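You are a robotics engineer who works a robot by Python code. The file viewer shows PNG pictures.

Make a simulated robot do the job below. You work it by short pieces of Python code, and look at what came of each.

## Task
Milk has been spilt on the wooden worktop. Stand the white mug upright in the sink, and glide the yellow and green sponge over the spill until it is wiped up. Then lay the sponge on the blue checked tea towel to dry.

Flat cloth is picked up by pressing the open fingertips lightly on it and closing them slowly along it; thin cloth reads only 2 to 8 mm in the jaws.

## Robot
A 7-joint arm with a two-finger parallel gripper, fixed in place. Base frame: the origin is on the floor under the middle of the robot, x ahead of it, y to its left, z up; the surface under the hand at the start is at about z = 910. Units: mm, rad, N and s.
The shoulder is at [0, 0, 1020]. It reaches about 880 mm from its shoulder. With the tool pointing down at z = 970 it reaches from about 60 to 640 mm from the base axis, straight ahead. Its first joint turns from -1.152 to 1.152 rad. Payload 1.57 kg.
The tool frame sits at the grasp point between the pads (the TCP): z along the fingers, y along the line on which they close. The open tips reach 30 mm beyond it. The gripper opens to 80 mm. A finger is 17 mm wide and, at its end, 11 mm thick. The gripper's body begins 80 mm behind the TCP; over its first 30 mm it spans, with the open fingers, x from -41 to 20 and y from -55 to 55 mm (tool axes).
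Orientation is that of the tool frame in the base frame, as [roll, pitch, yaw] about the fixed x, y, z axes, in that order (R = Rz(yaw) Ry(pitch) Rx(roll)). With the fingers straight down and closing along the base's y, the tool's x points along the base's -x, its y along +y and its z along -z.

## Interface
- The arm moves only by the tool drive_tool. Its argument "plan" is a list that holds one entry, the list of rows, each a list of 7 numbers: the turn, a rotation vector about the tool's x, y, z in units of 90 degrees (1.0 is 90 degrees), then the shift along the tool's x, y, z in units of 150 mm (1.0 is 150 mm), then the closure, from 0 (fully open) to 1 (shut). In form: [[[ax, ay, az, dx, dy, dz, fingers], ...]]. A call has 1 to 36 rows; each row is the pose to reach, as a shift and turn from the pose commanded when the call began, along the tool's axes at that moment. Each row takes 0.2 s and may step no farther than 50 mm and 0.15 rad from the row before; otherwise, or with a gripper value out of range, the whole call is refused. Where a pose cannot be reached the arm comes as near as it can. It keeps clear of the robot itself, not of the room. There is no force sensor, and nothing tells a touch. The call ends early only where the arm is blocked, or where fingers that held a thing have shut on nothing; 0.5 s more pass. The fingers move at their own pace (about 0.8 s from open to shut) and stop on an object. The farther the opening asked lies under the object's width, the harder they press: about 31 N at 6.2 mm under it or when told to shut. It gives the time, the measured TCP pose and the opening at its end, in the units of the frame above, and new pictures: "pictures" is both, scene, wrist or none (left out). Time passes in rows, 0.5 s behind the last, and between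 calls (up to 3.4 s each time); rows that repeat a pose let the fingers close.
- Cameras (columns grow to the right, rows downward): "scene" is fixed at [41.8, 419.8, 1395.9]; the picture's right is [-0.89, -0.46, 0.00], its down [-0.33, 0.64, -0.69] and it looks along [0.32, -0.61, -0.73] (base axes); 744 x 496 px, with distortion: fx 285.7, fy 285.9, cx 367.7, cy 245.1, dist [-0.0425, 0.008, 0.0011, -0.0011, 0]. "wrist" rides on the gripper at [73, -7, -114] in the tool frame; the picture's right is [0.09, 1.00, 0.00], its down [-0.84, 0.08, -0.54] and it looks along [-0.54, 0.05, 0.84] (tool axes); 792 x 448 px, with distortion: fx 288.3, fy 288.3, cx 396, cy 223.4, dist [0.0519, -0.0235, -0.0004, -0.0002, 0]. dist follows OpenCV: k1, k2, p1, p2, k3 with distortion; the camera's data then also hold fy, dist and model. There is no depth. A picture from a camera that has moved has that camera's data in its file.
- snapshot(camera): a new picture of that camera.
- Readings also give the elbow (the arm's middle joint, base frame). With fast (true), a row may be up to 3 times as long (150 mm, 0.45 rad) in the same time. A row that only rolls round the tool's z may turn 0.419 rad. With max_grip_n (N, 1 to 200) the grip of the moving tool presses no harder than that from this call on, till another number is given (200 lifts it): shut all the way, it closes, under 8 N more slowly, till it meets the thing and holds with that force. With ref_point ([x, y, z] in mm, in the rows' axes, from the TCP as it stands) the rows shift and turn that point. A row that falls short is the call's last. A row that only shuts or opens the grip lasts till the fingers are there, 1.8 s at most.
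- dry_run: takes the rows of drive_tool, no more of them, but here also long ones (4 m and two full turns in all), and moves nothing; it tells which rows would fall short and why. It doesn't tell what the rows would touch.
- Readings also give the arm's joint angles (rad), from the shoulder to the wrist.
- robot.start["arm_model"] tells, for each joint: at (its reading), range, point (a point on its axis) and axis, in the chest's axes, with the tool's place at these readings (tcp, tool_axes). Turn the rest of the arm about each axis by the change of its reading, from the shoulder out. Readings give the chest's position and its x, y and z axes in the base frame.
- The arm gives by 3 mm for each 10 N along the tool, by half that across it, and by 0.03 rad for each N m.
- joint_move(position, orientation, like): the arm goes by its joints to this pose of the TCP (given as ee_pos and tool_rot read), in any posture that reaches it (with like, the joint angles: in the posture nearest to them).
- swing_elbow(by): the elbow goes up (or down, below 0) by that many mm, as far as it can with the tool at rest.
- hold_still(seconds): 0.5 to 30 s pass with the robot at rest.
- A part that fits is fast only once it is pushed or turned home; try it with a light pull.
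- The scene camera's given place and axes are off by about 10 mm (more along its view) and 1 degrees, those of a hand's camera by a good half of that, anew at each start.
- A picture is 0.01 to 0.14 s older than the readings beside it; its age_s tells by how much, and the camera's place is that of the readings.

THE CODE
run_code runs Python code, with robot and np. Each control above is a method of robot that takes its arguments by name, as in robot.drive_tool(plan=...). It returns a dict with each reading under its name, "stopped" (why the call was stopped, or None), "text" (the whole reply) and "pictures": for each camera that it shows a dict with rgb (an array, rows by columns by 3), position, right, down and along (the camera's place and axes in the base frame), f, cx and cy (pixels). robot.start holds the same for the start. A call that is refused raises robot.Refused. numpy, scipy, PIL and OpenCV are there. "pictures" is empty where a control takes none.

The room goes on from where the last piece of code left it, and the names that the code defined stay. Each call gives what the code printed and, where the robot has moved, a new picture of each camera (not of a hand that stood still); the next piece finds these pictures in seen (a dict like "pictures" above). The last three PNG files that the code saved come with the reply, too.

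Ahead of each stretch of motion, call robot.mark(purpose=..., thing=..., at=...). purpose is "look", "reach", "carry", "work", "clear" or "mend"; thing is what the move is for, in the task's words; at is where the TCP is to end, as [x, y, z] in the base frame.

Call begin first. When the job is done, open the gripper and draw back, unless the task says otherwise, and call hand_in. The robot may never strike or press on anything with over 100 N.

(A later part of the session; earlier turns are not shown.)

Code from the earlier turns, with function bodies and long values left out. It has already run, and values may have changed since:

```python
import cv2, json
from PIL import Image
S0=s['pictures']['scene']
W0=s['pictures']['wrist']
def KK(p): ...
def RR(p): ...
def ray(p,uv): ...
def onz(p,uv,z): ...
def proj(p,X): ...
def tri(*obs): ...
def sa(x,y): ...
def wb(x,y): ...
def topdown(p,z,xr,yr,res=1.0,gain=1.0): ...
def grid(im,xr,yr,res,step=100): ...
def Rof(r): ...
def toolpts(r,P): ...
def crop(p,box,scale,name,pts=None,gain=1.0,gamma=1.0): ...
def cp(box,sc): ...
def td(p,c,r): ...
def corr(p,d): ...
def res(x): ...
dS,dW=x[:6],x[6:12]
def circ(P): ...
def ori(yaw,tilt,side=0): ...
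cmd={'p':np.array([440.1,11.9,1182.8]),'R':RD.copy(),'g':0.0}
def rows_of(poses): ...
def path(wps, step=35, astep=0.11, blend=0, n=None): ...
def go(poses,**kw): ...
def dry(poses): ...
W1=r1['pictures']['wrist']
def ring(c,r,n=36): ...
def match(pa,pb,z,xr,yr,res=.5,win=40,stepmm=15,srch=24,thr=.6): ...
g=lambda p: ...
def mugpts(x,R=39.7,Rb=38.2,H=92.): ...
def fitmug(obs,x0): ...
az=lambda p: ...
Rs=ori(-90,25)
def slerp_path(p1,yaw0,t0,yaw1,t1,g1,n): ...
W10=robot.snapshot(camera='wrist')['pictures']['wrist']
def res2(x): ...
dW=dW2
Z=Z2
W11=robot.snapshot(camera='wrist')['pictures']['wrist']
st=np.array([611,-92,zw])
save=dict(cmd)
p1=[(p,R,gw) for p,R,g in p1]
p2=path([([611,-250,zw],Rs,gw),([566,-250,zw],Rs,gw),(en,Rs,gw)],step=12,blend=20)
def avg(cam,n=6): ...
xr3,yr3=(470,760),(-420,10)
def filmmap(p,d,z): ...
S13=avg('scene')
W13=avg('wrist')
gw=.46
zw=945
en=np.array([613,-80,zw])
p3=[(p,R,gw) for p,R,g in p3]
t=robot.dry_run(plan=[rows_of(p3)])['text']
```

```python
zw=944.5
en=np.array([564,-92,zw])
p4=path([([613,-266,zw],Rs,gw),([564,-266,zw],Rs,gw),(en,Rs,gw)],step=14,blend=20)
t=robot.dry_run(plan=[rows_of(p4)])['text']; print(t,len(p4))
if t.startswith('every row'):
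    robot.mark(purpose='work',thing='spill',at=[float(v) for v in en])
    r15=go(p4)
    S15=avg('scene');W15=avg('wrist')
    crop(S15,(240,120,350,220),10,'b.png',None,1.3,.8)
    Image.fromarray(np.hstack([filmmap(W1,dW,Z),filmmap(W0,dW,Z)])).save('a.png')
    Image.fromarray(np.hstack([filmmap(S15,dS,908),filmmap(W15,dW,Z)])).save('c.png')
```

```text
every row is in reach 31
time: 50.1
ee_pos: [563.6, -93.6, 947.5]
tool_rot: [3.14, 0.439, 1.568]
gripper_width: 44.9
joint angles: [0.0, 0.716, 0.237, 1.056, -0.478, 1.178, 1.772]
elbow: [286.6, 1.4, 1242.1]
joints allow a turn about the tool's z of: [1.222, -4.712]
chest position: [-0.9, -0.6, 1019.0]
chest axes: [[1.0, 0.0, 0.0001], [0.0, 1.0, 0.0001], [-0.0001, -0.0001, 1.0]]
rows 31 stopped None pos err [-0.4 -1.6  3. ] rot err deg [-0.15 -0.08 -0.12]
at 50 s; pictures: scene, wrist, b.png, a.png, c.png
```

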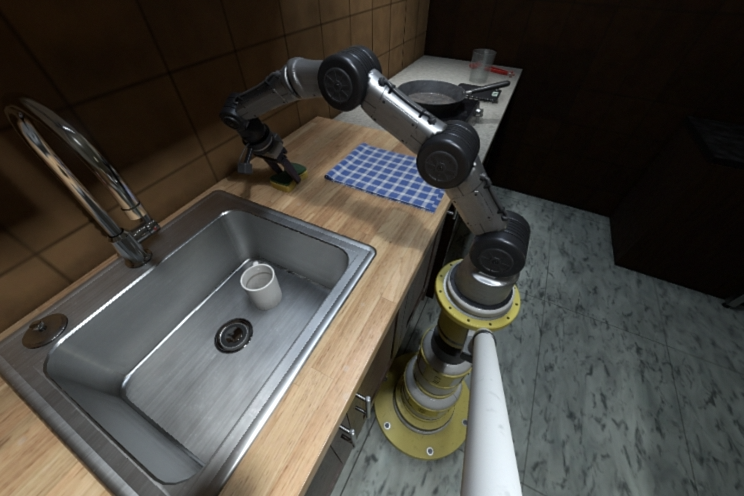

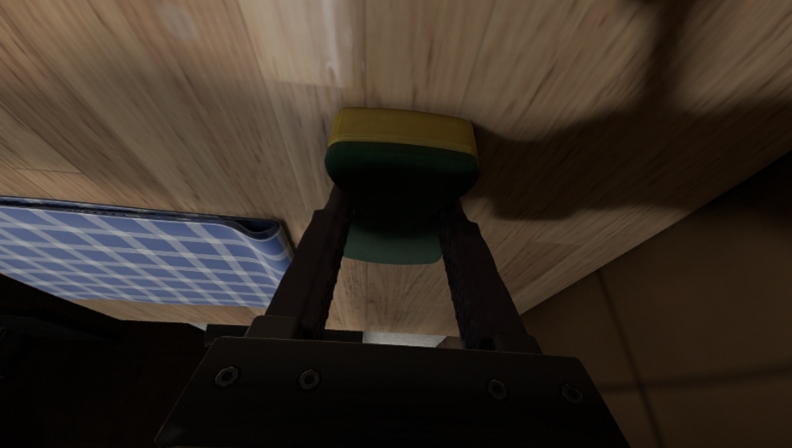

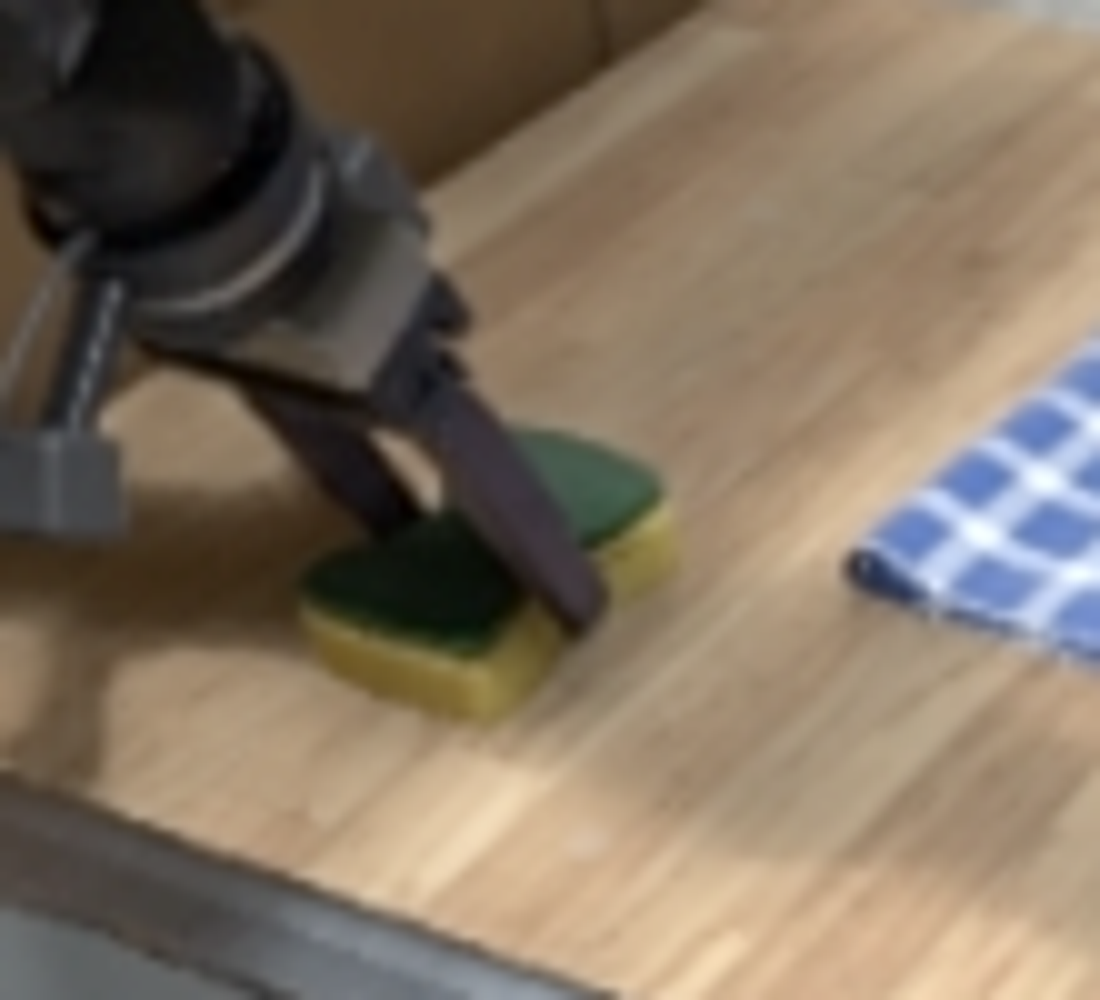

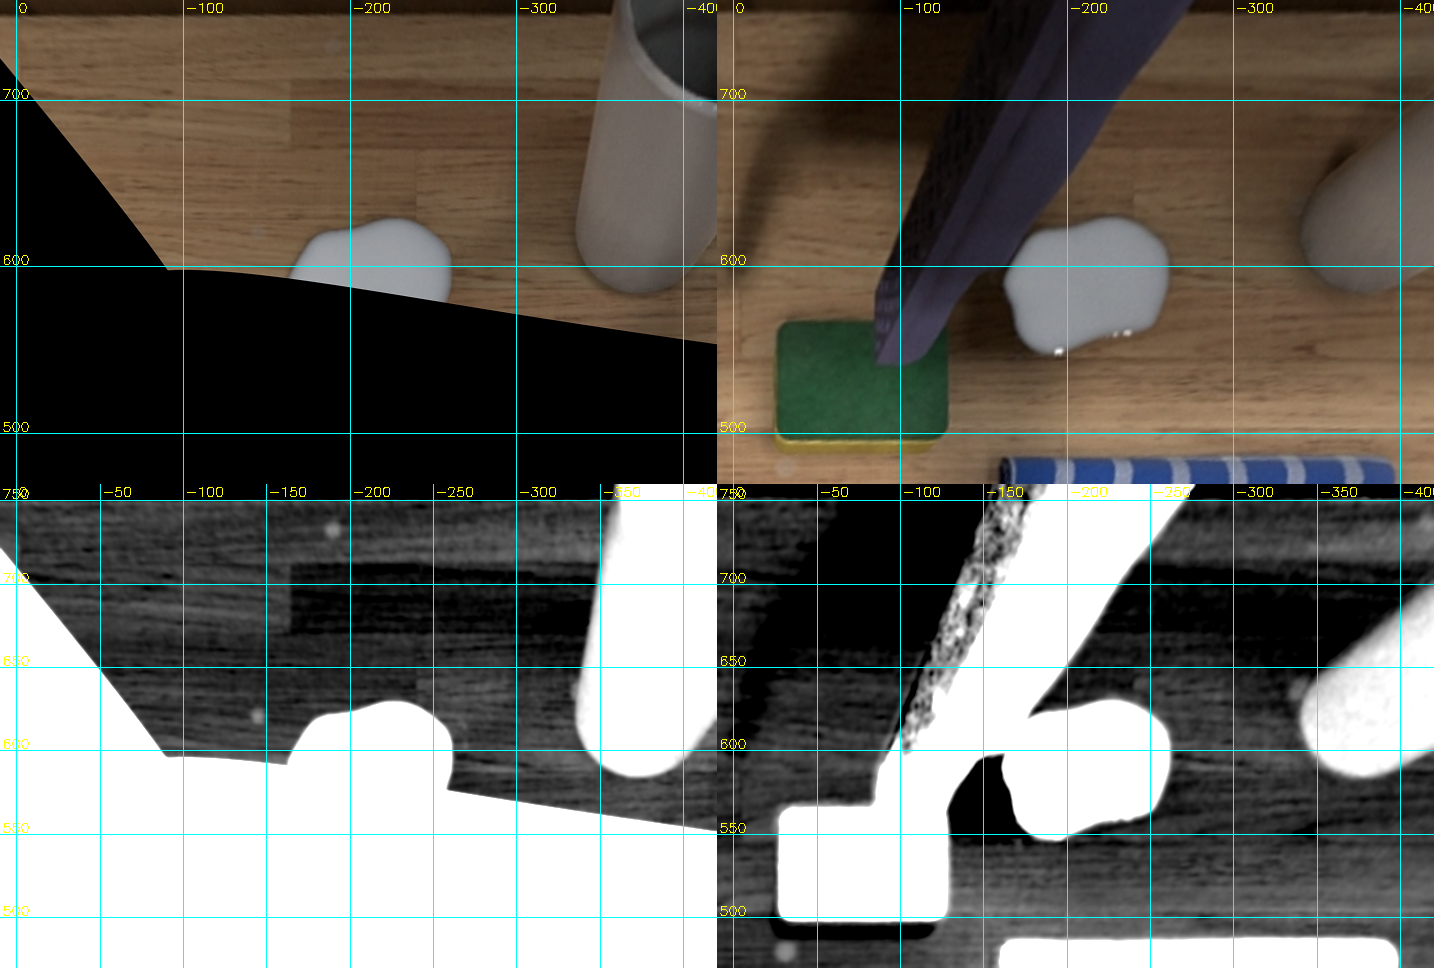

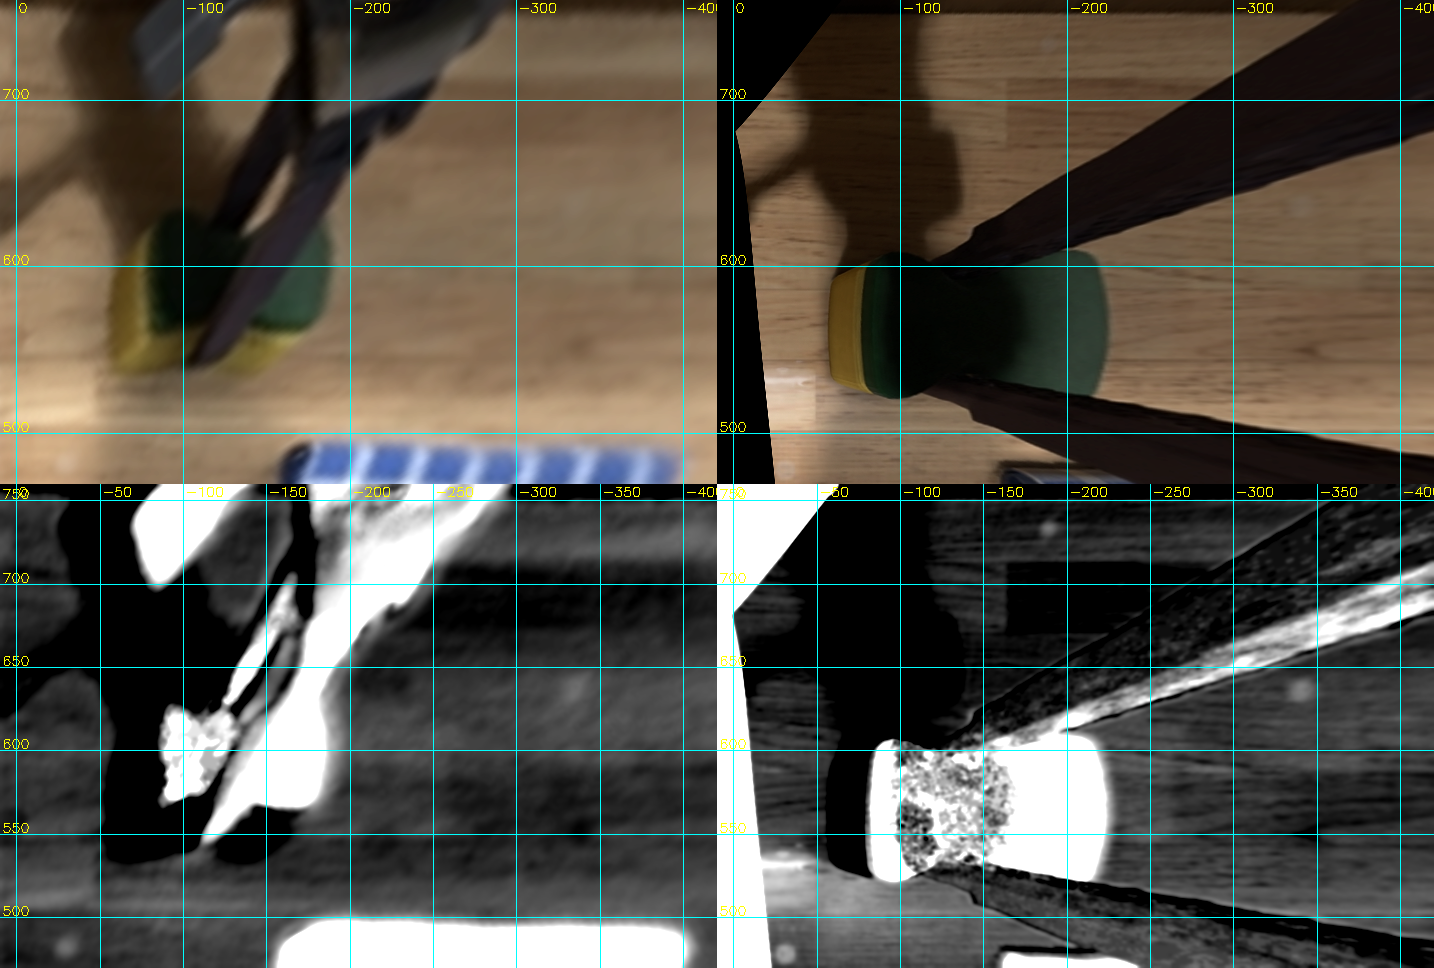

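```python
def ncc(pa,pb,z,xr,yr):
    a=topdown(pa,z,xr,yr,1)[...,0].astype('f4');b=topdown(pb,z,xr,yr,1)[...,0].astype('f4')
    a=cv2.GaussianBlur(a,(0,0),1.5)-cv2.GaussianBlur(a,(0,0),15);b=cv2.GaussianBlur(b,(0,0),1.5)-cv2.GaussianBlur(b,(0,0),15)
    return np.corrcoef(a.ravel(),b.ravel())[0,1]
zs=np.arange(908,930,.5)
for nm,pa,pb,xx,yy in [('10-15',W10,W15,(290,360),(-320,-220)),('10-11',W10,W11,(290,360),(-320,-220)),('0-15',W0,W15,(372,410),(-320,-220)),('0-10',W0,W10,(368,390),(-300,-200)),('0-15',W0,W15,(430,460),(-290,-190))]:
    c=[ncc(corr(pa,dW),corr(pb,dW),z,xx,yy) for z in zs]; print(nm,xx,zs[np.argmax(c)],max(c))
Pt=np.array([325,-259,953.])
ps=path([([560,-96,985],Rs,gw),(Pt+[8,5,42],Rs,gw),(Pt+[0,0,20],Rs,gw)],step=36,blend=22)
dry(ps+[(Pt,Rs,gw),(Pt-Rs[:,2]*130,Rs,0)])
```

```text
10-15 (290, 360) 914.0 0.6422837359896635
10-11 (290, 360) 924.0 0.5953874088531002
0-15 (372, 410) 915.0 0.9839374987042453
0-10 (368, 390) 929.5 -0.2436999979095901
0-15 (430, 460) 917.0 0.4002130108585605
every row is in reach
at 50 s; pictures: scene, wrist
```

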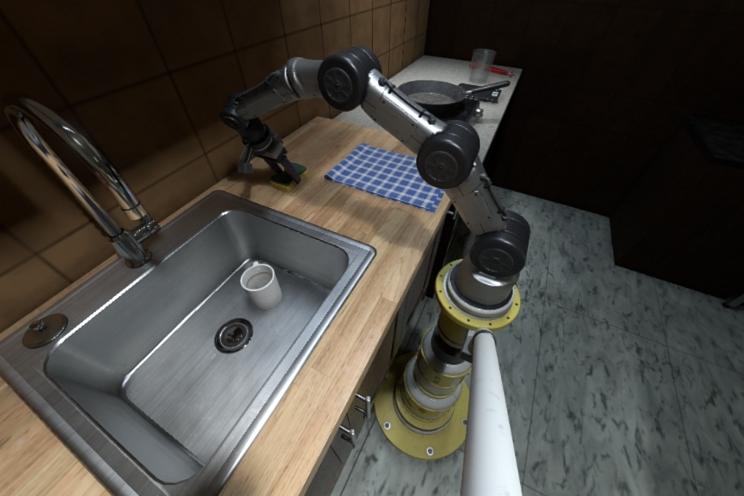

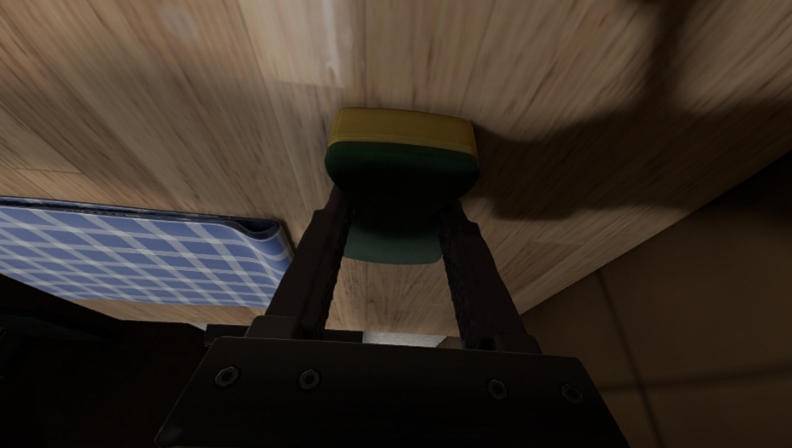

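```python
Pt=np.array([328,-259,954.5])
ps=path([([560,-96,990],Rs,gw),(Pt+[3,2,40],Rs,gw),(Pt+[0,0,4],Rs,gw)],step=36,blend=22)+[(Pt,Rs,gw)]
robot.mark(purpose='carry',thing='yellow and green sponge',at=[float(v) for v in Pt])
r16=go(ps)
S16=avg('scene');W16=avg('wrist')
crop(S16,(240,100,460,230),6,'b.png',None,1.3,.8)
crop(W16,(200,40,600,350),3,'a.png',None,1.3,.8)
Image.fromarray(np.hstack([filmmap(S16,dS,908),filmmap(W16,dW,Z)])).save('c.png')
```

```text
time: 53.1
ee_pos: [328.7, -259.6, 954.7]
tool_rot: [-3.141, 0.433, 1.568]
gripper_width: 45.3
joint angles: [0.468, 0.133, 0.428, 1.817, -0.653, 0.668, 1.606]
elbow: [135.6, -66.6, 1345.3]
joints allow a turn about the tool's z of: [1.396, -4.538]
chest position: [-0.8, -0.6, 1019.0]
chest axes: [[1.0, 0.0, 0.0], [0.0, 1.0, 0.0], [0.0, 0.0, 1.0]]
rows 13 stopped None pos err [ 0.7 -0.6  0.2] rot err deg [ 0.19  0.03 -0.17]
at 53 s; pictures: scene, wrist, b.png, a.png, c.png
```

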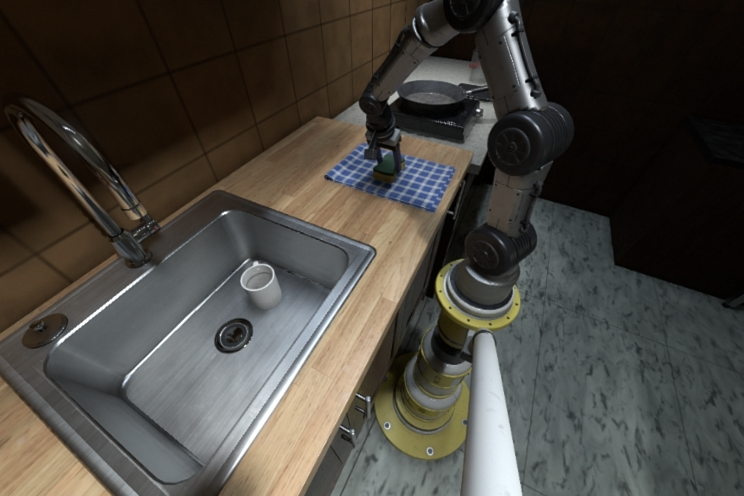

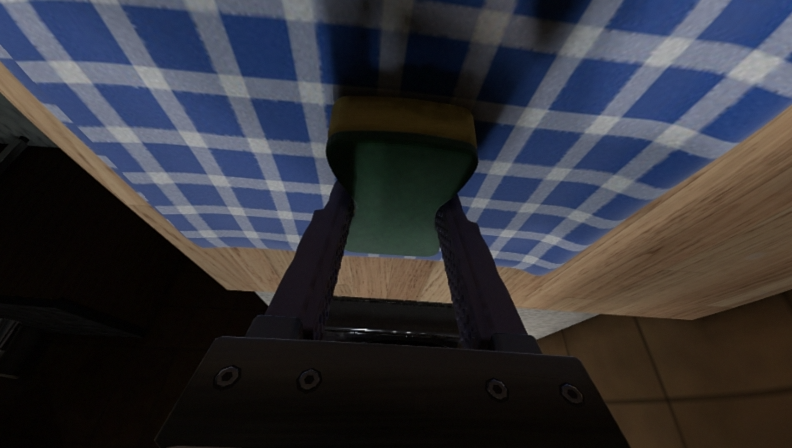

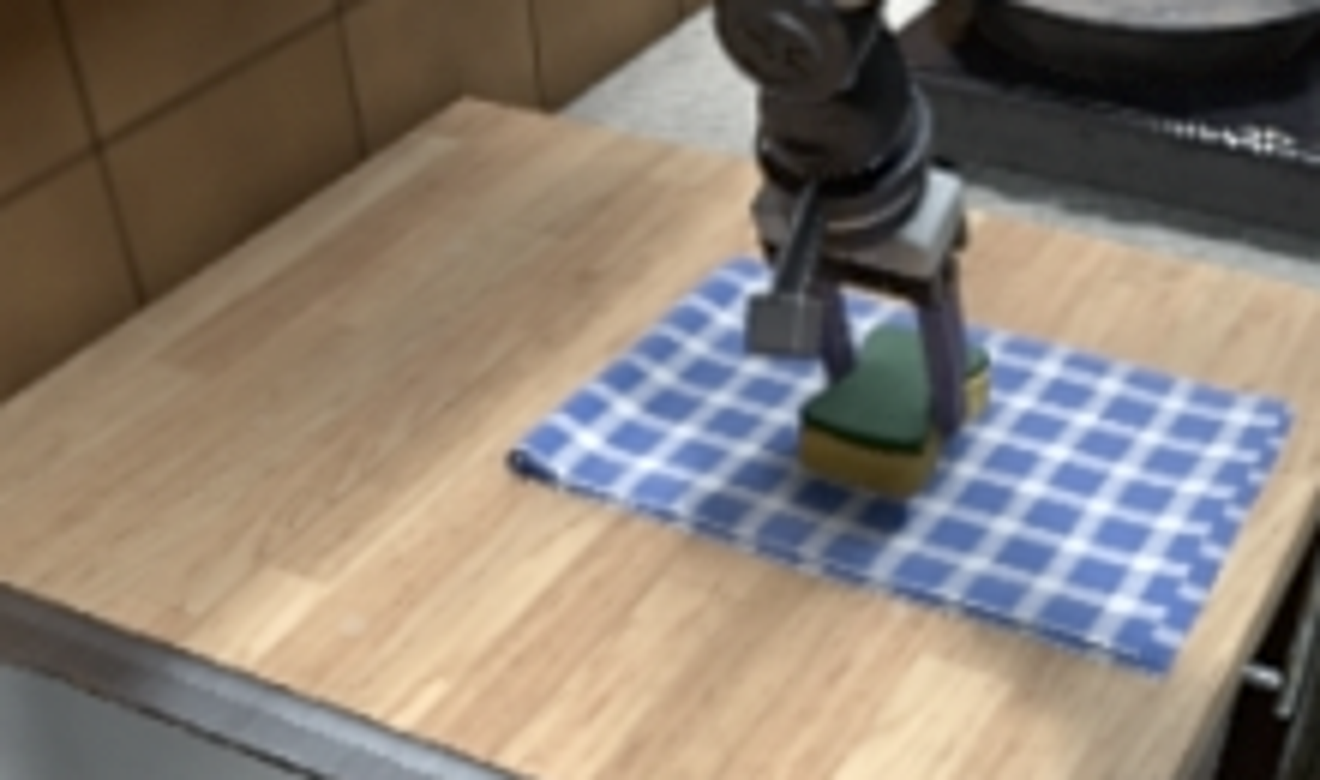

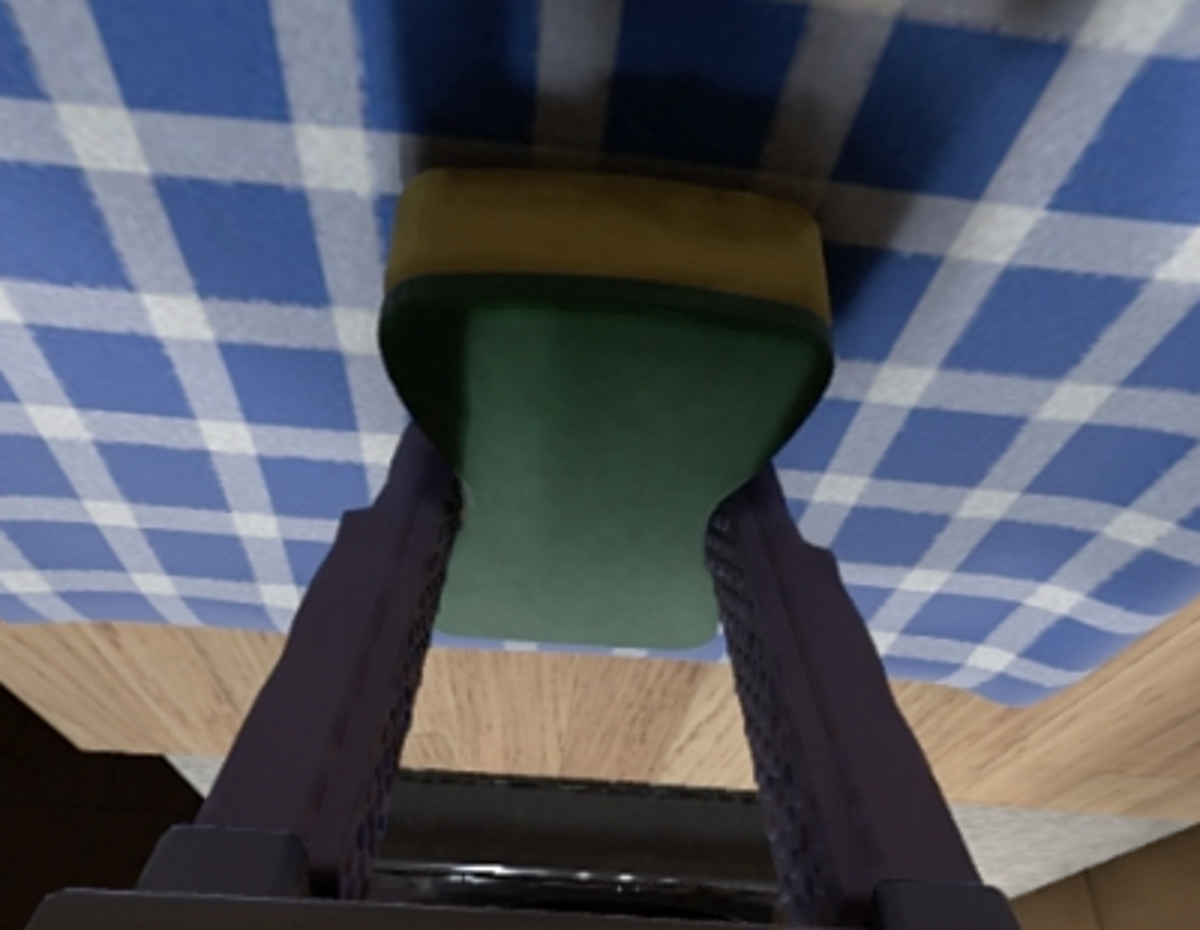

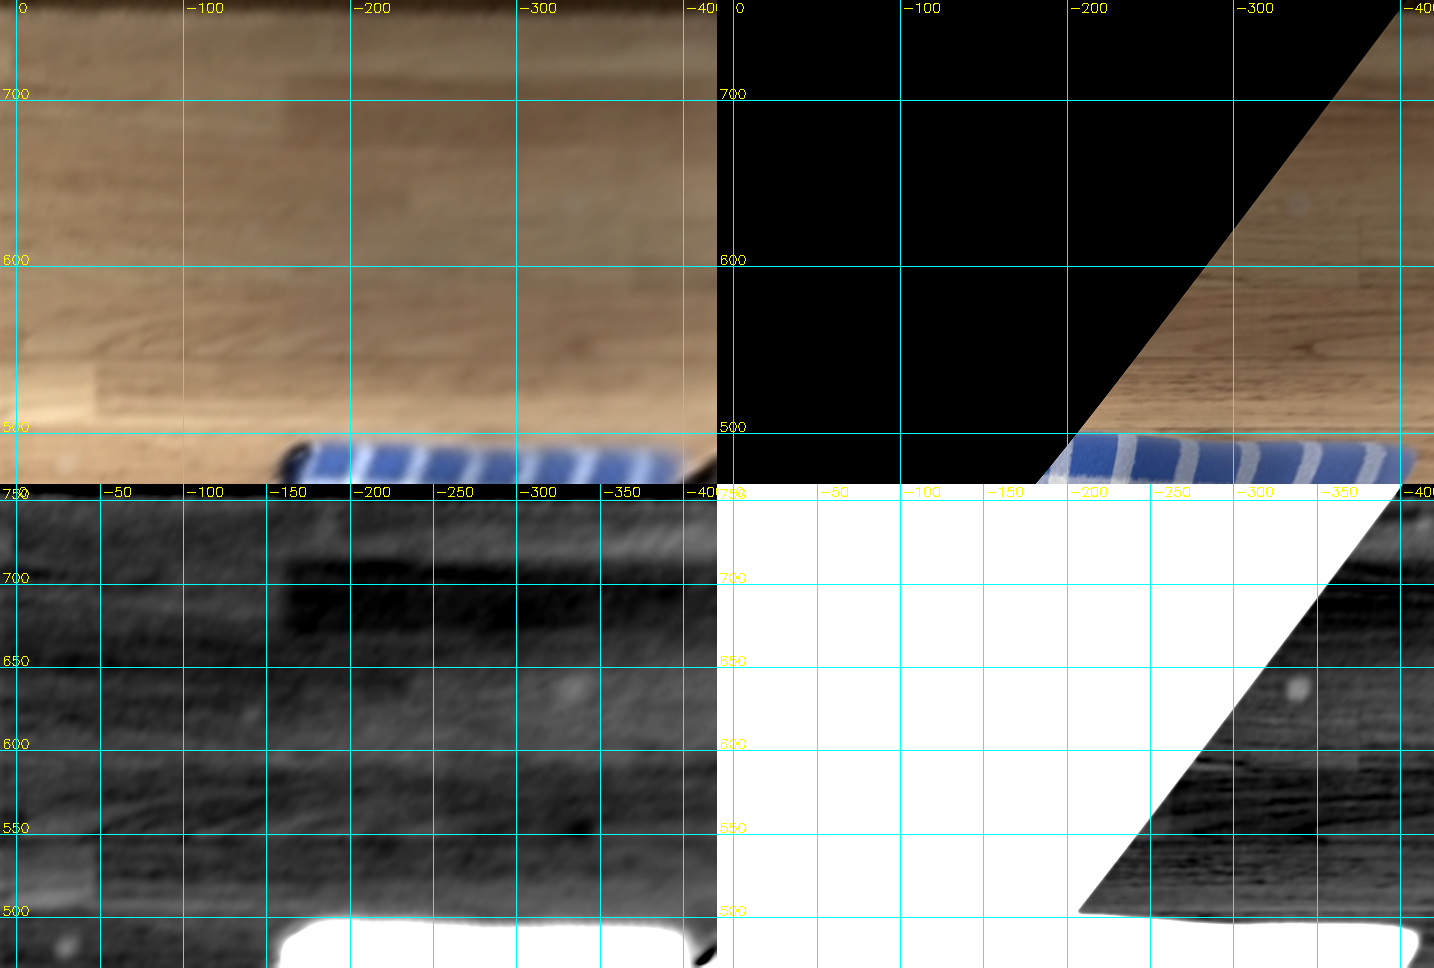

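```python
E=Pt-Rs[:,2]*150
robot.mark(purpose='clear',thing='yellow and green sponge',at=[float(v) for v in E])
save=dict(cmd); cmd.update(g=0.)
ps=path([(E,Rs,0)],step=34); cmd.update(save)
r17=go([(Pt,Rs,0)]+ps)
S17=avg('scene');W17=avg('wrist')
Image.fromarray(np.hstack([p['rgb'][60:360,200:500] for p in (S0,S17)])).resize((1680,840),Image.BICUBIC).save('a.png')
Image.fromarray(np.hstack([filmmap(S17,dS,908),filmmap(W17,dW,Z)])).save('c.png')
```

```text
time: 55.5
ee_pos: [327.8, -194.8, 1091.2]
tool_rot: [-3.141, 0.435, 1.57]
gripper_width: 80.1
joint angles: [0.302, -0.021, 0.239, 1.756, -0.473, 1.08, 1.48]
elbow: [60.2, -18.8, 1379.7]
joints allow a turn about the tool's z of: [1.571, -4.363]
chest position: [-0.8, -0.6, 1019.0]
chest axes: [[1.0, 0.0, 0.0], [0.0, 1.0, 0.0], [0.0, 0.0, 1.0]]
rows 8 stopped None pos err [-0.2   0.81  0.75] rot err deg [ 0.08  0.03 -0.06]
at 56 s; pictures: scene, wrist, a.png, c.png
```

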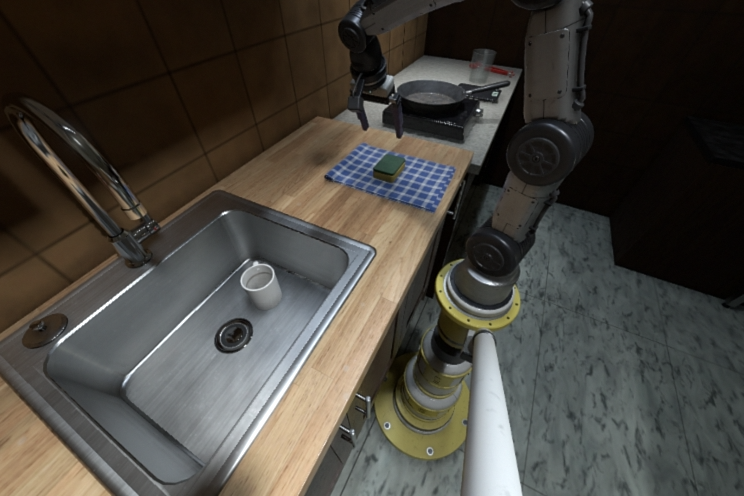

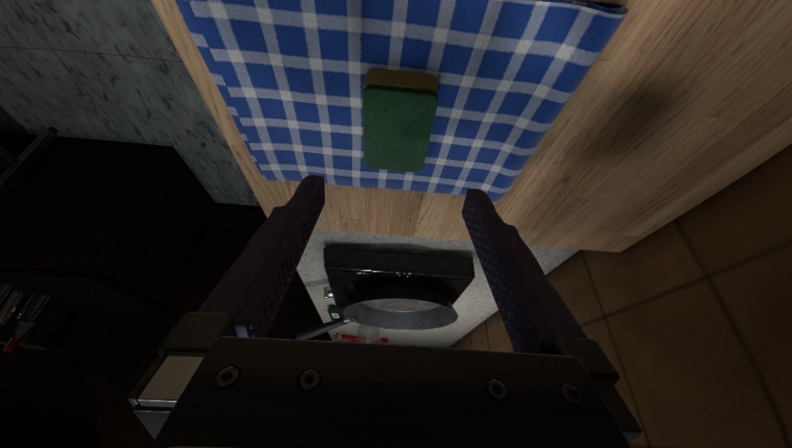

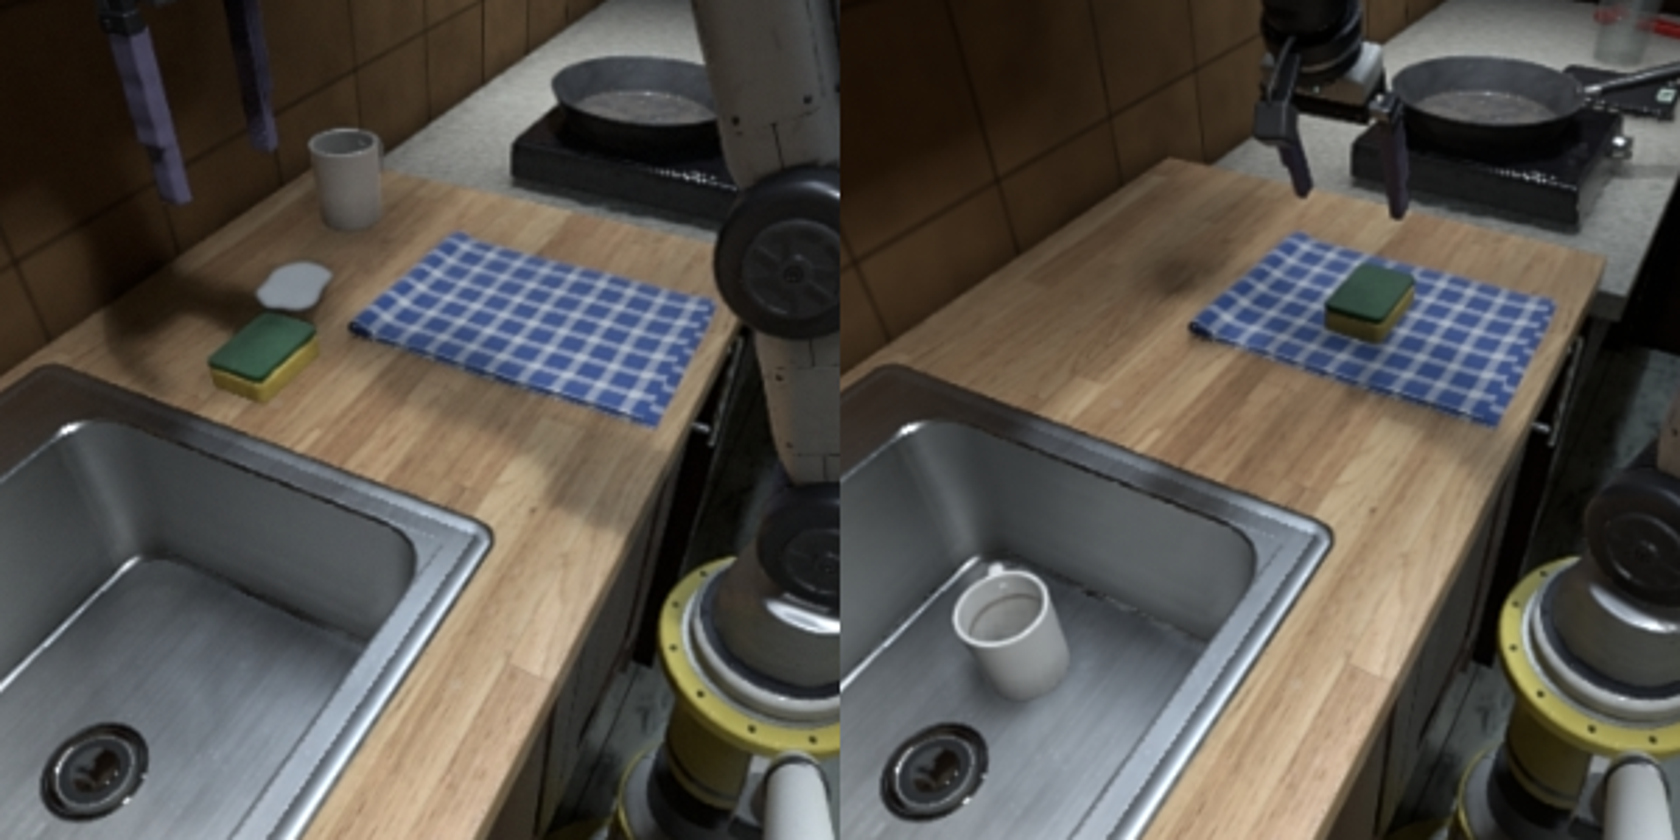

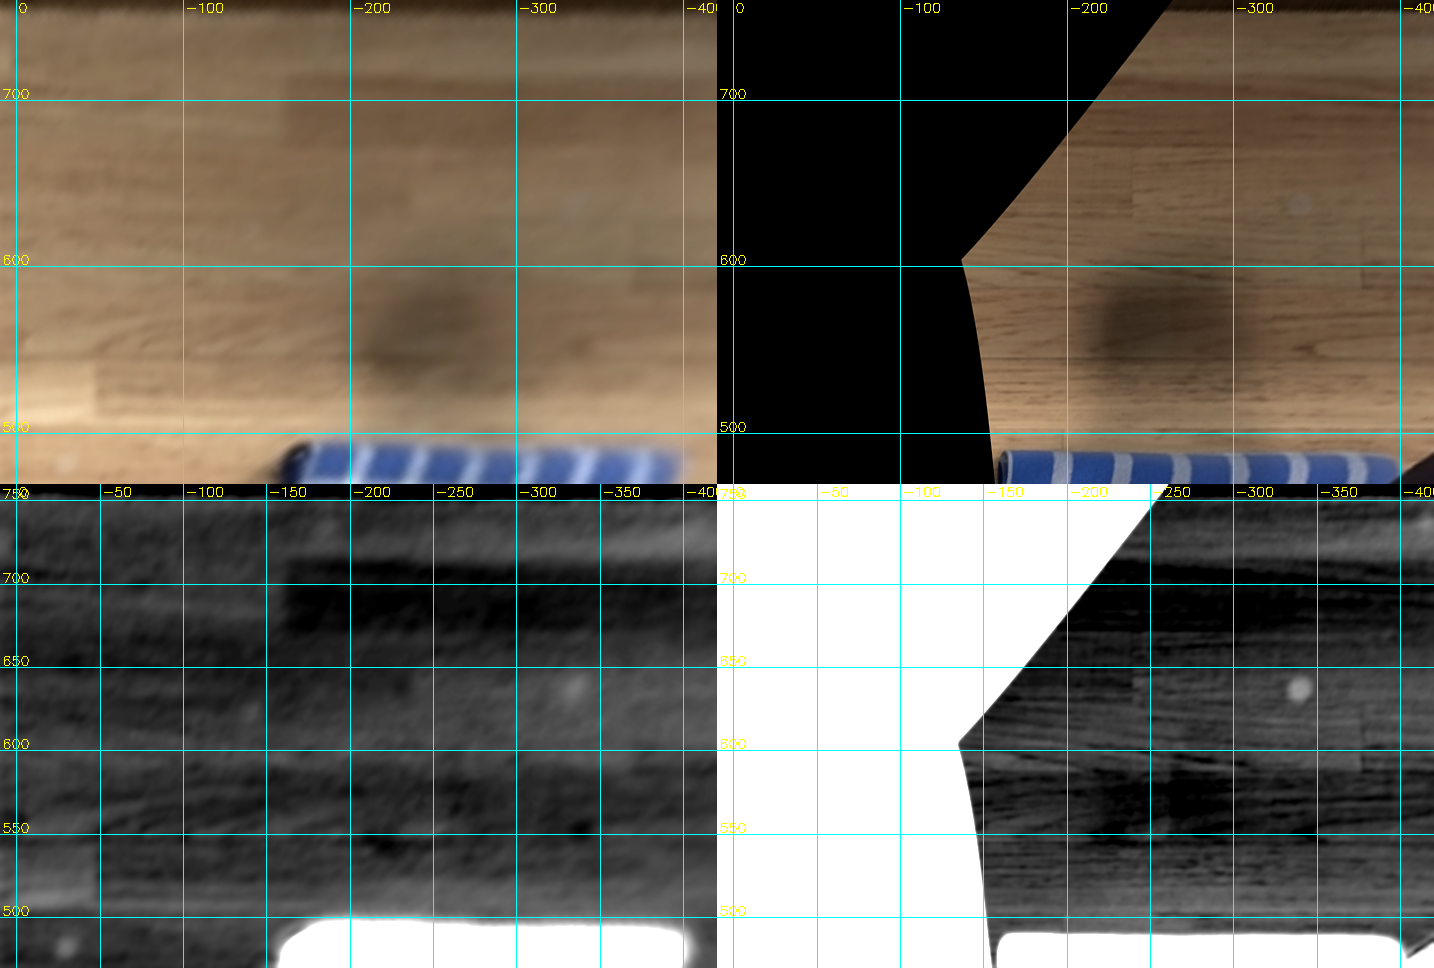

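Request:
hand_in()

```text
Handed in.
```

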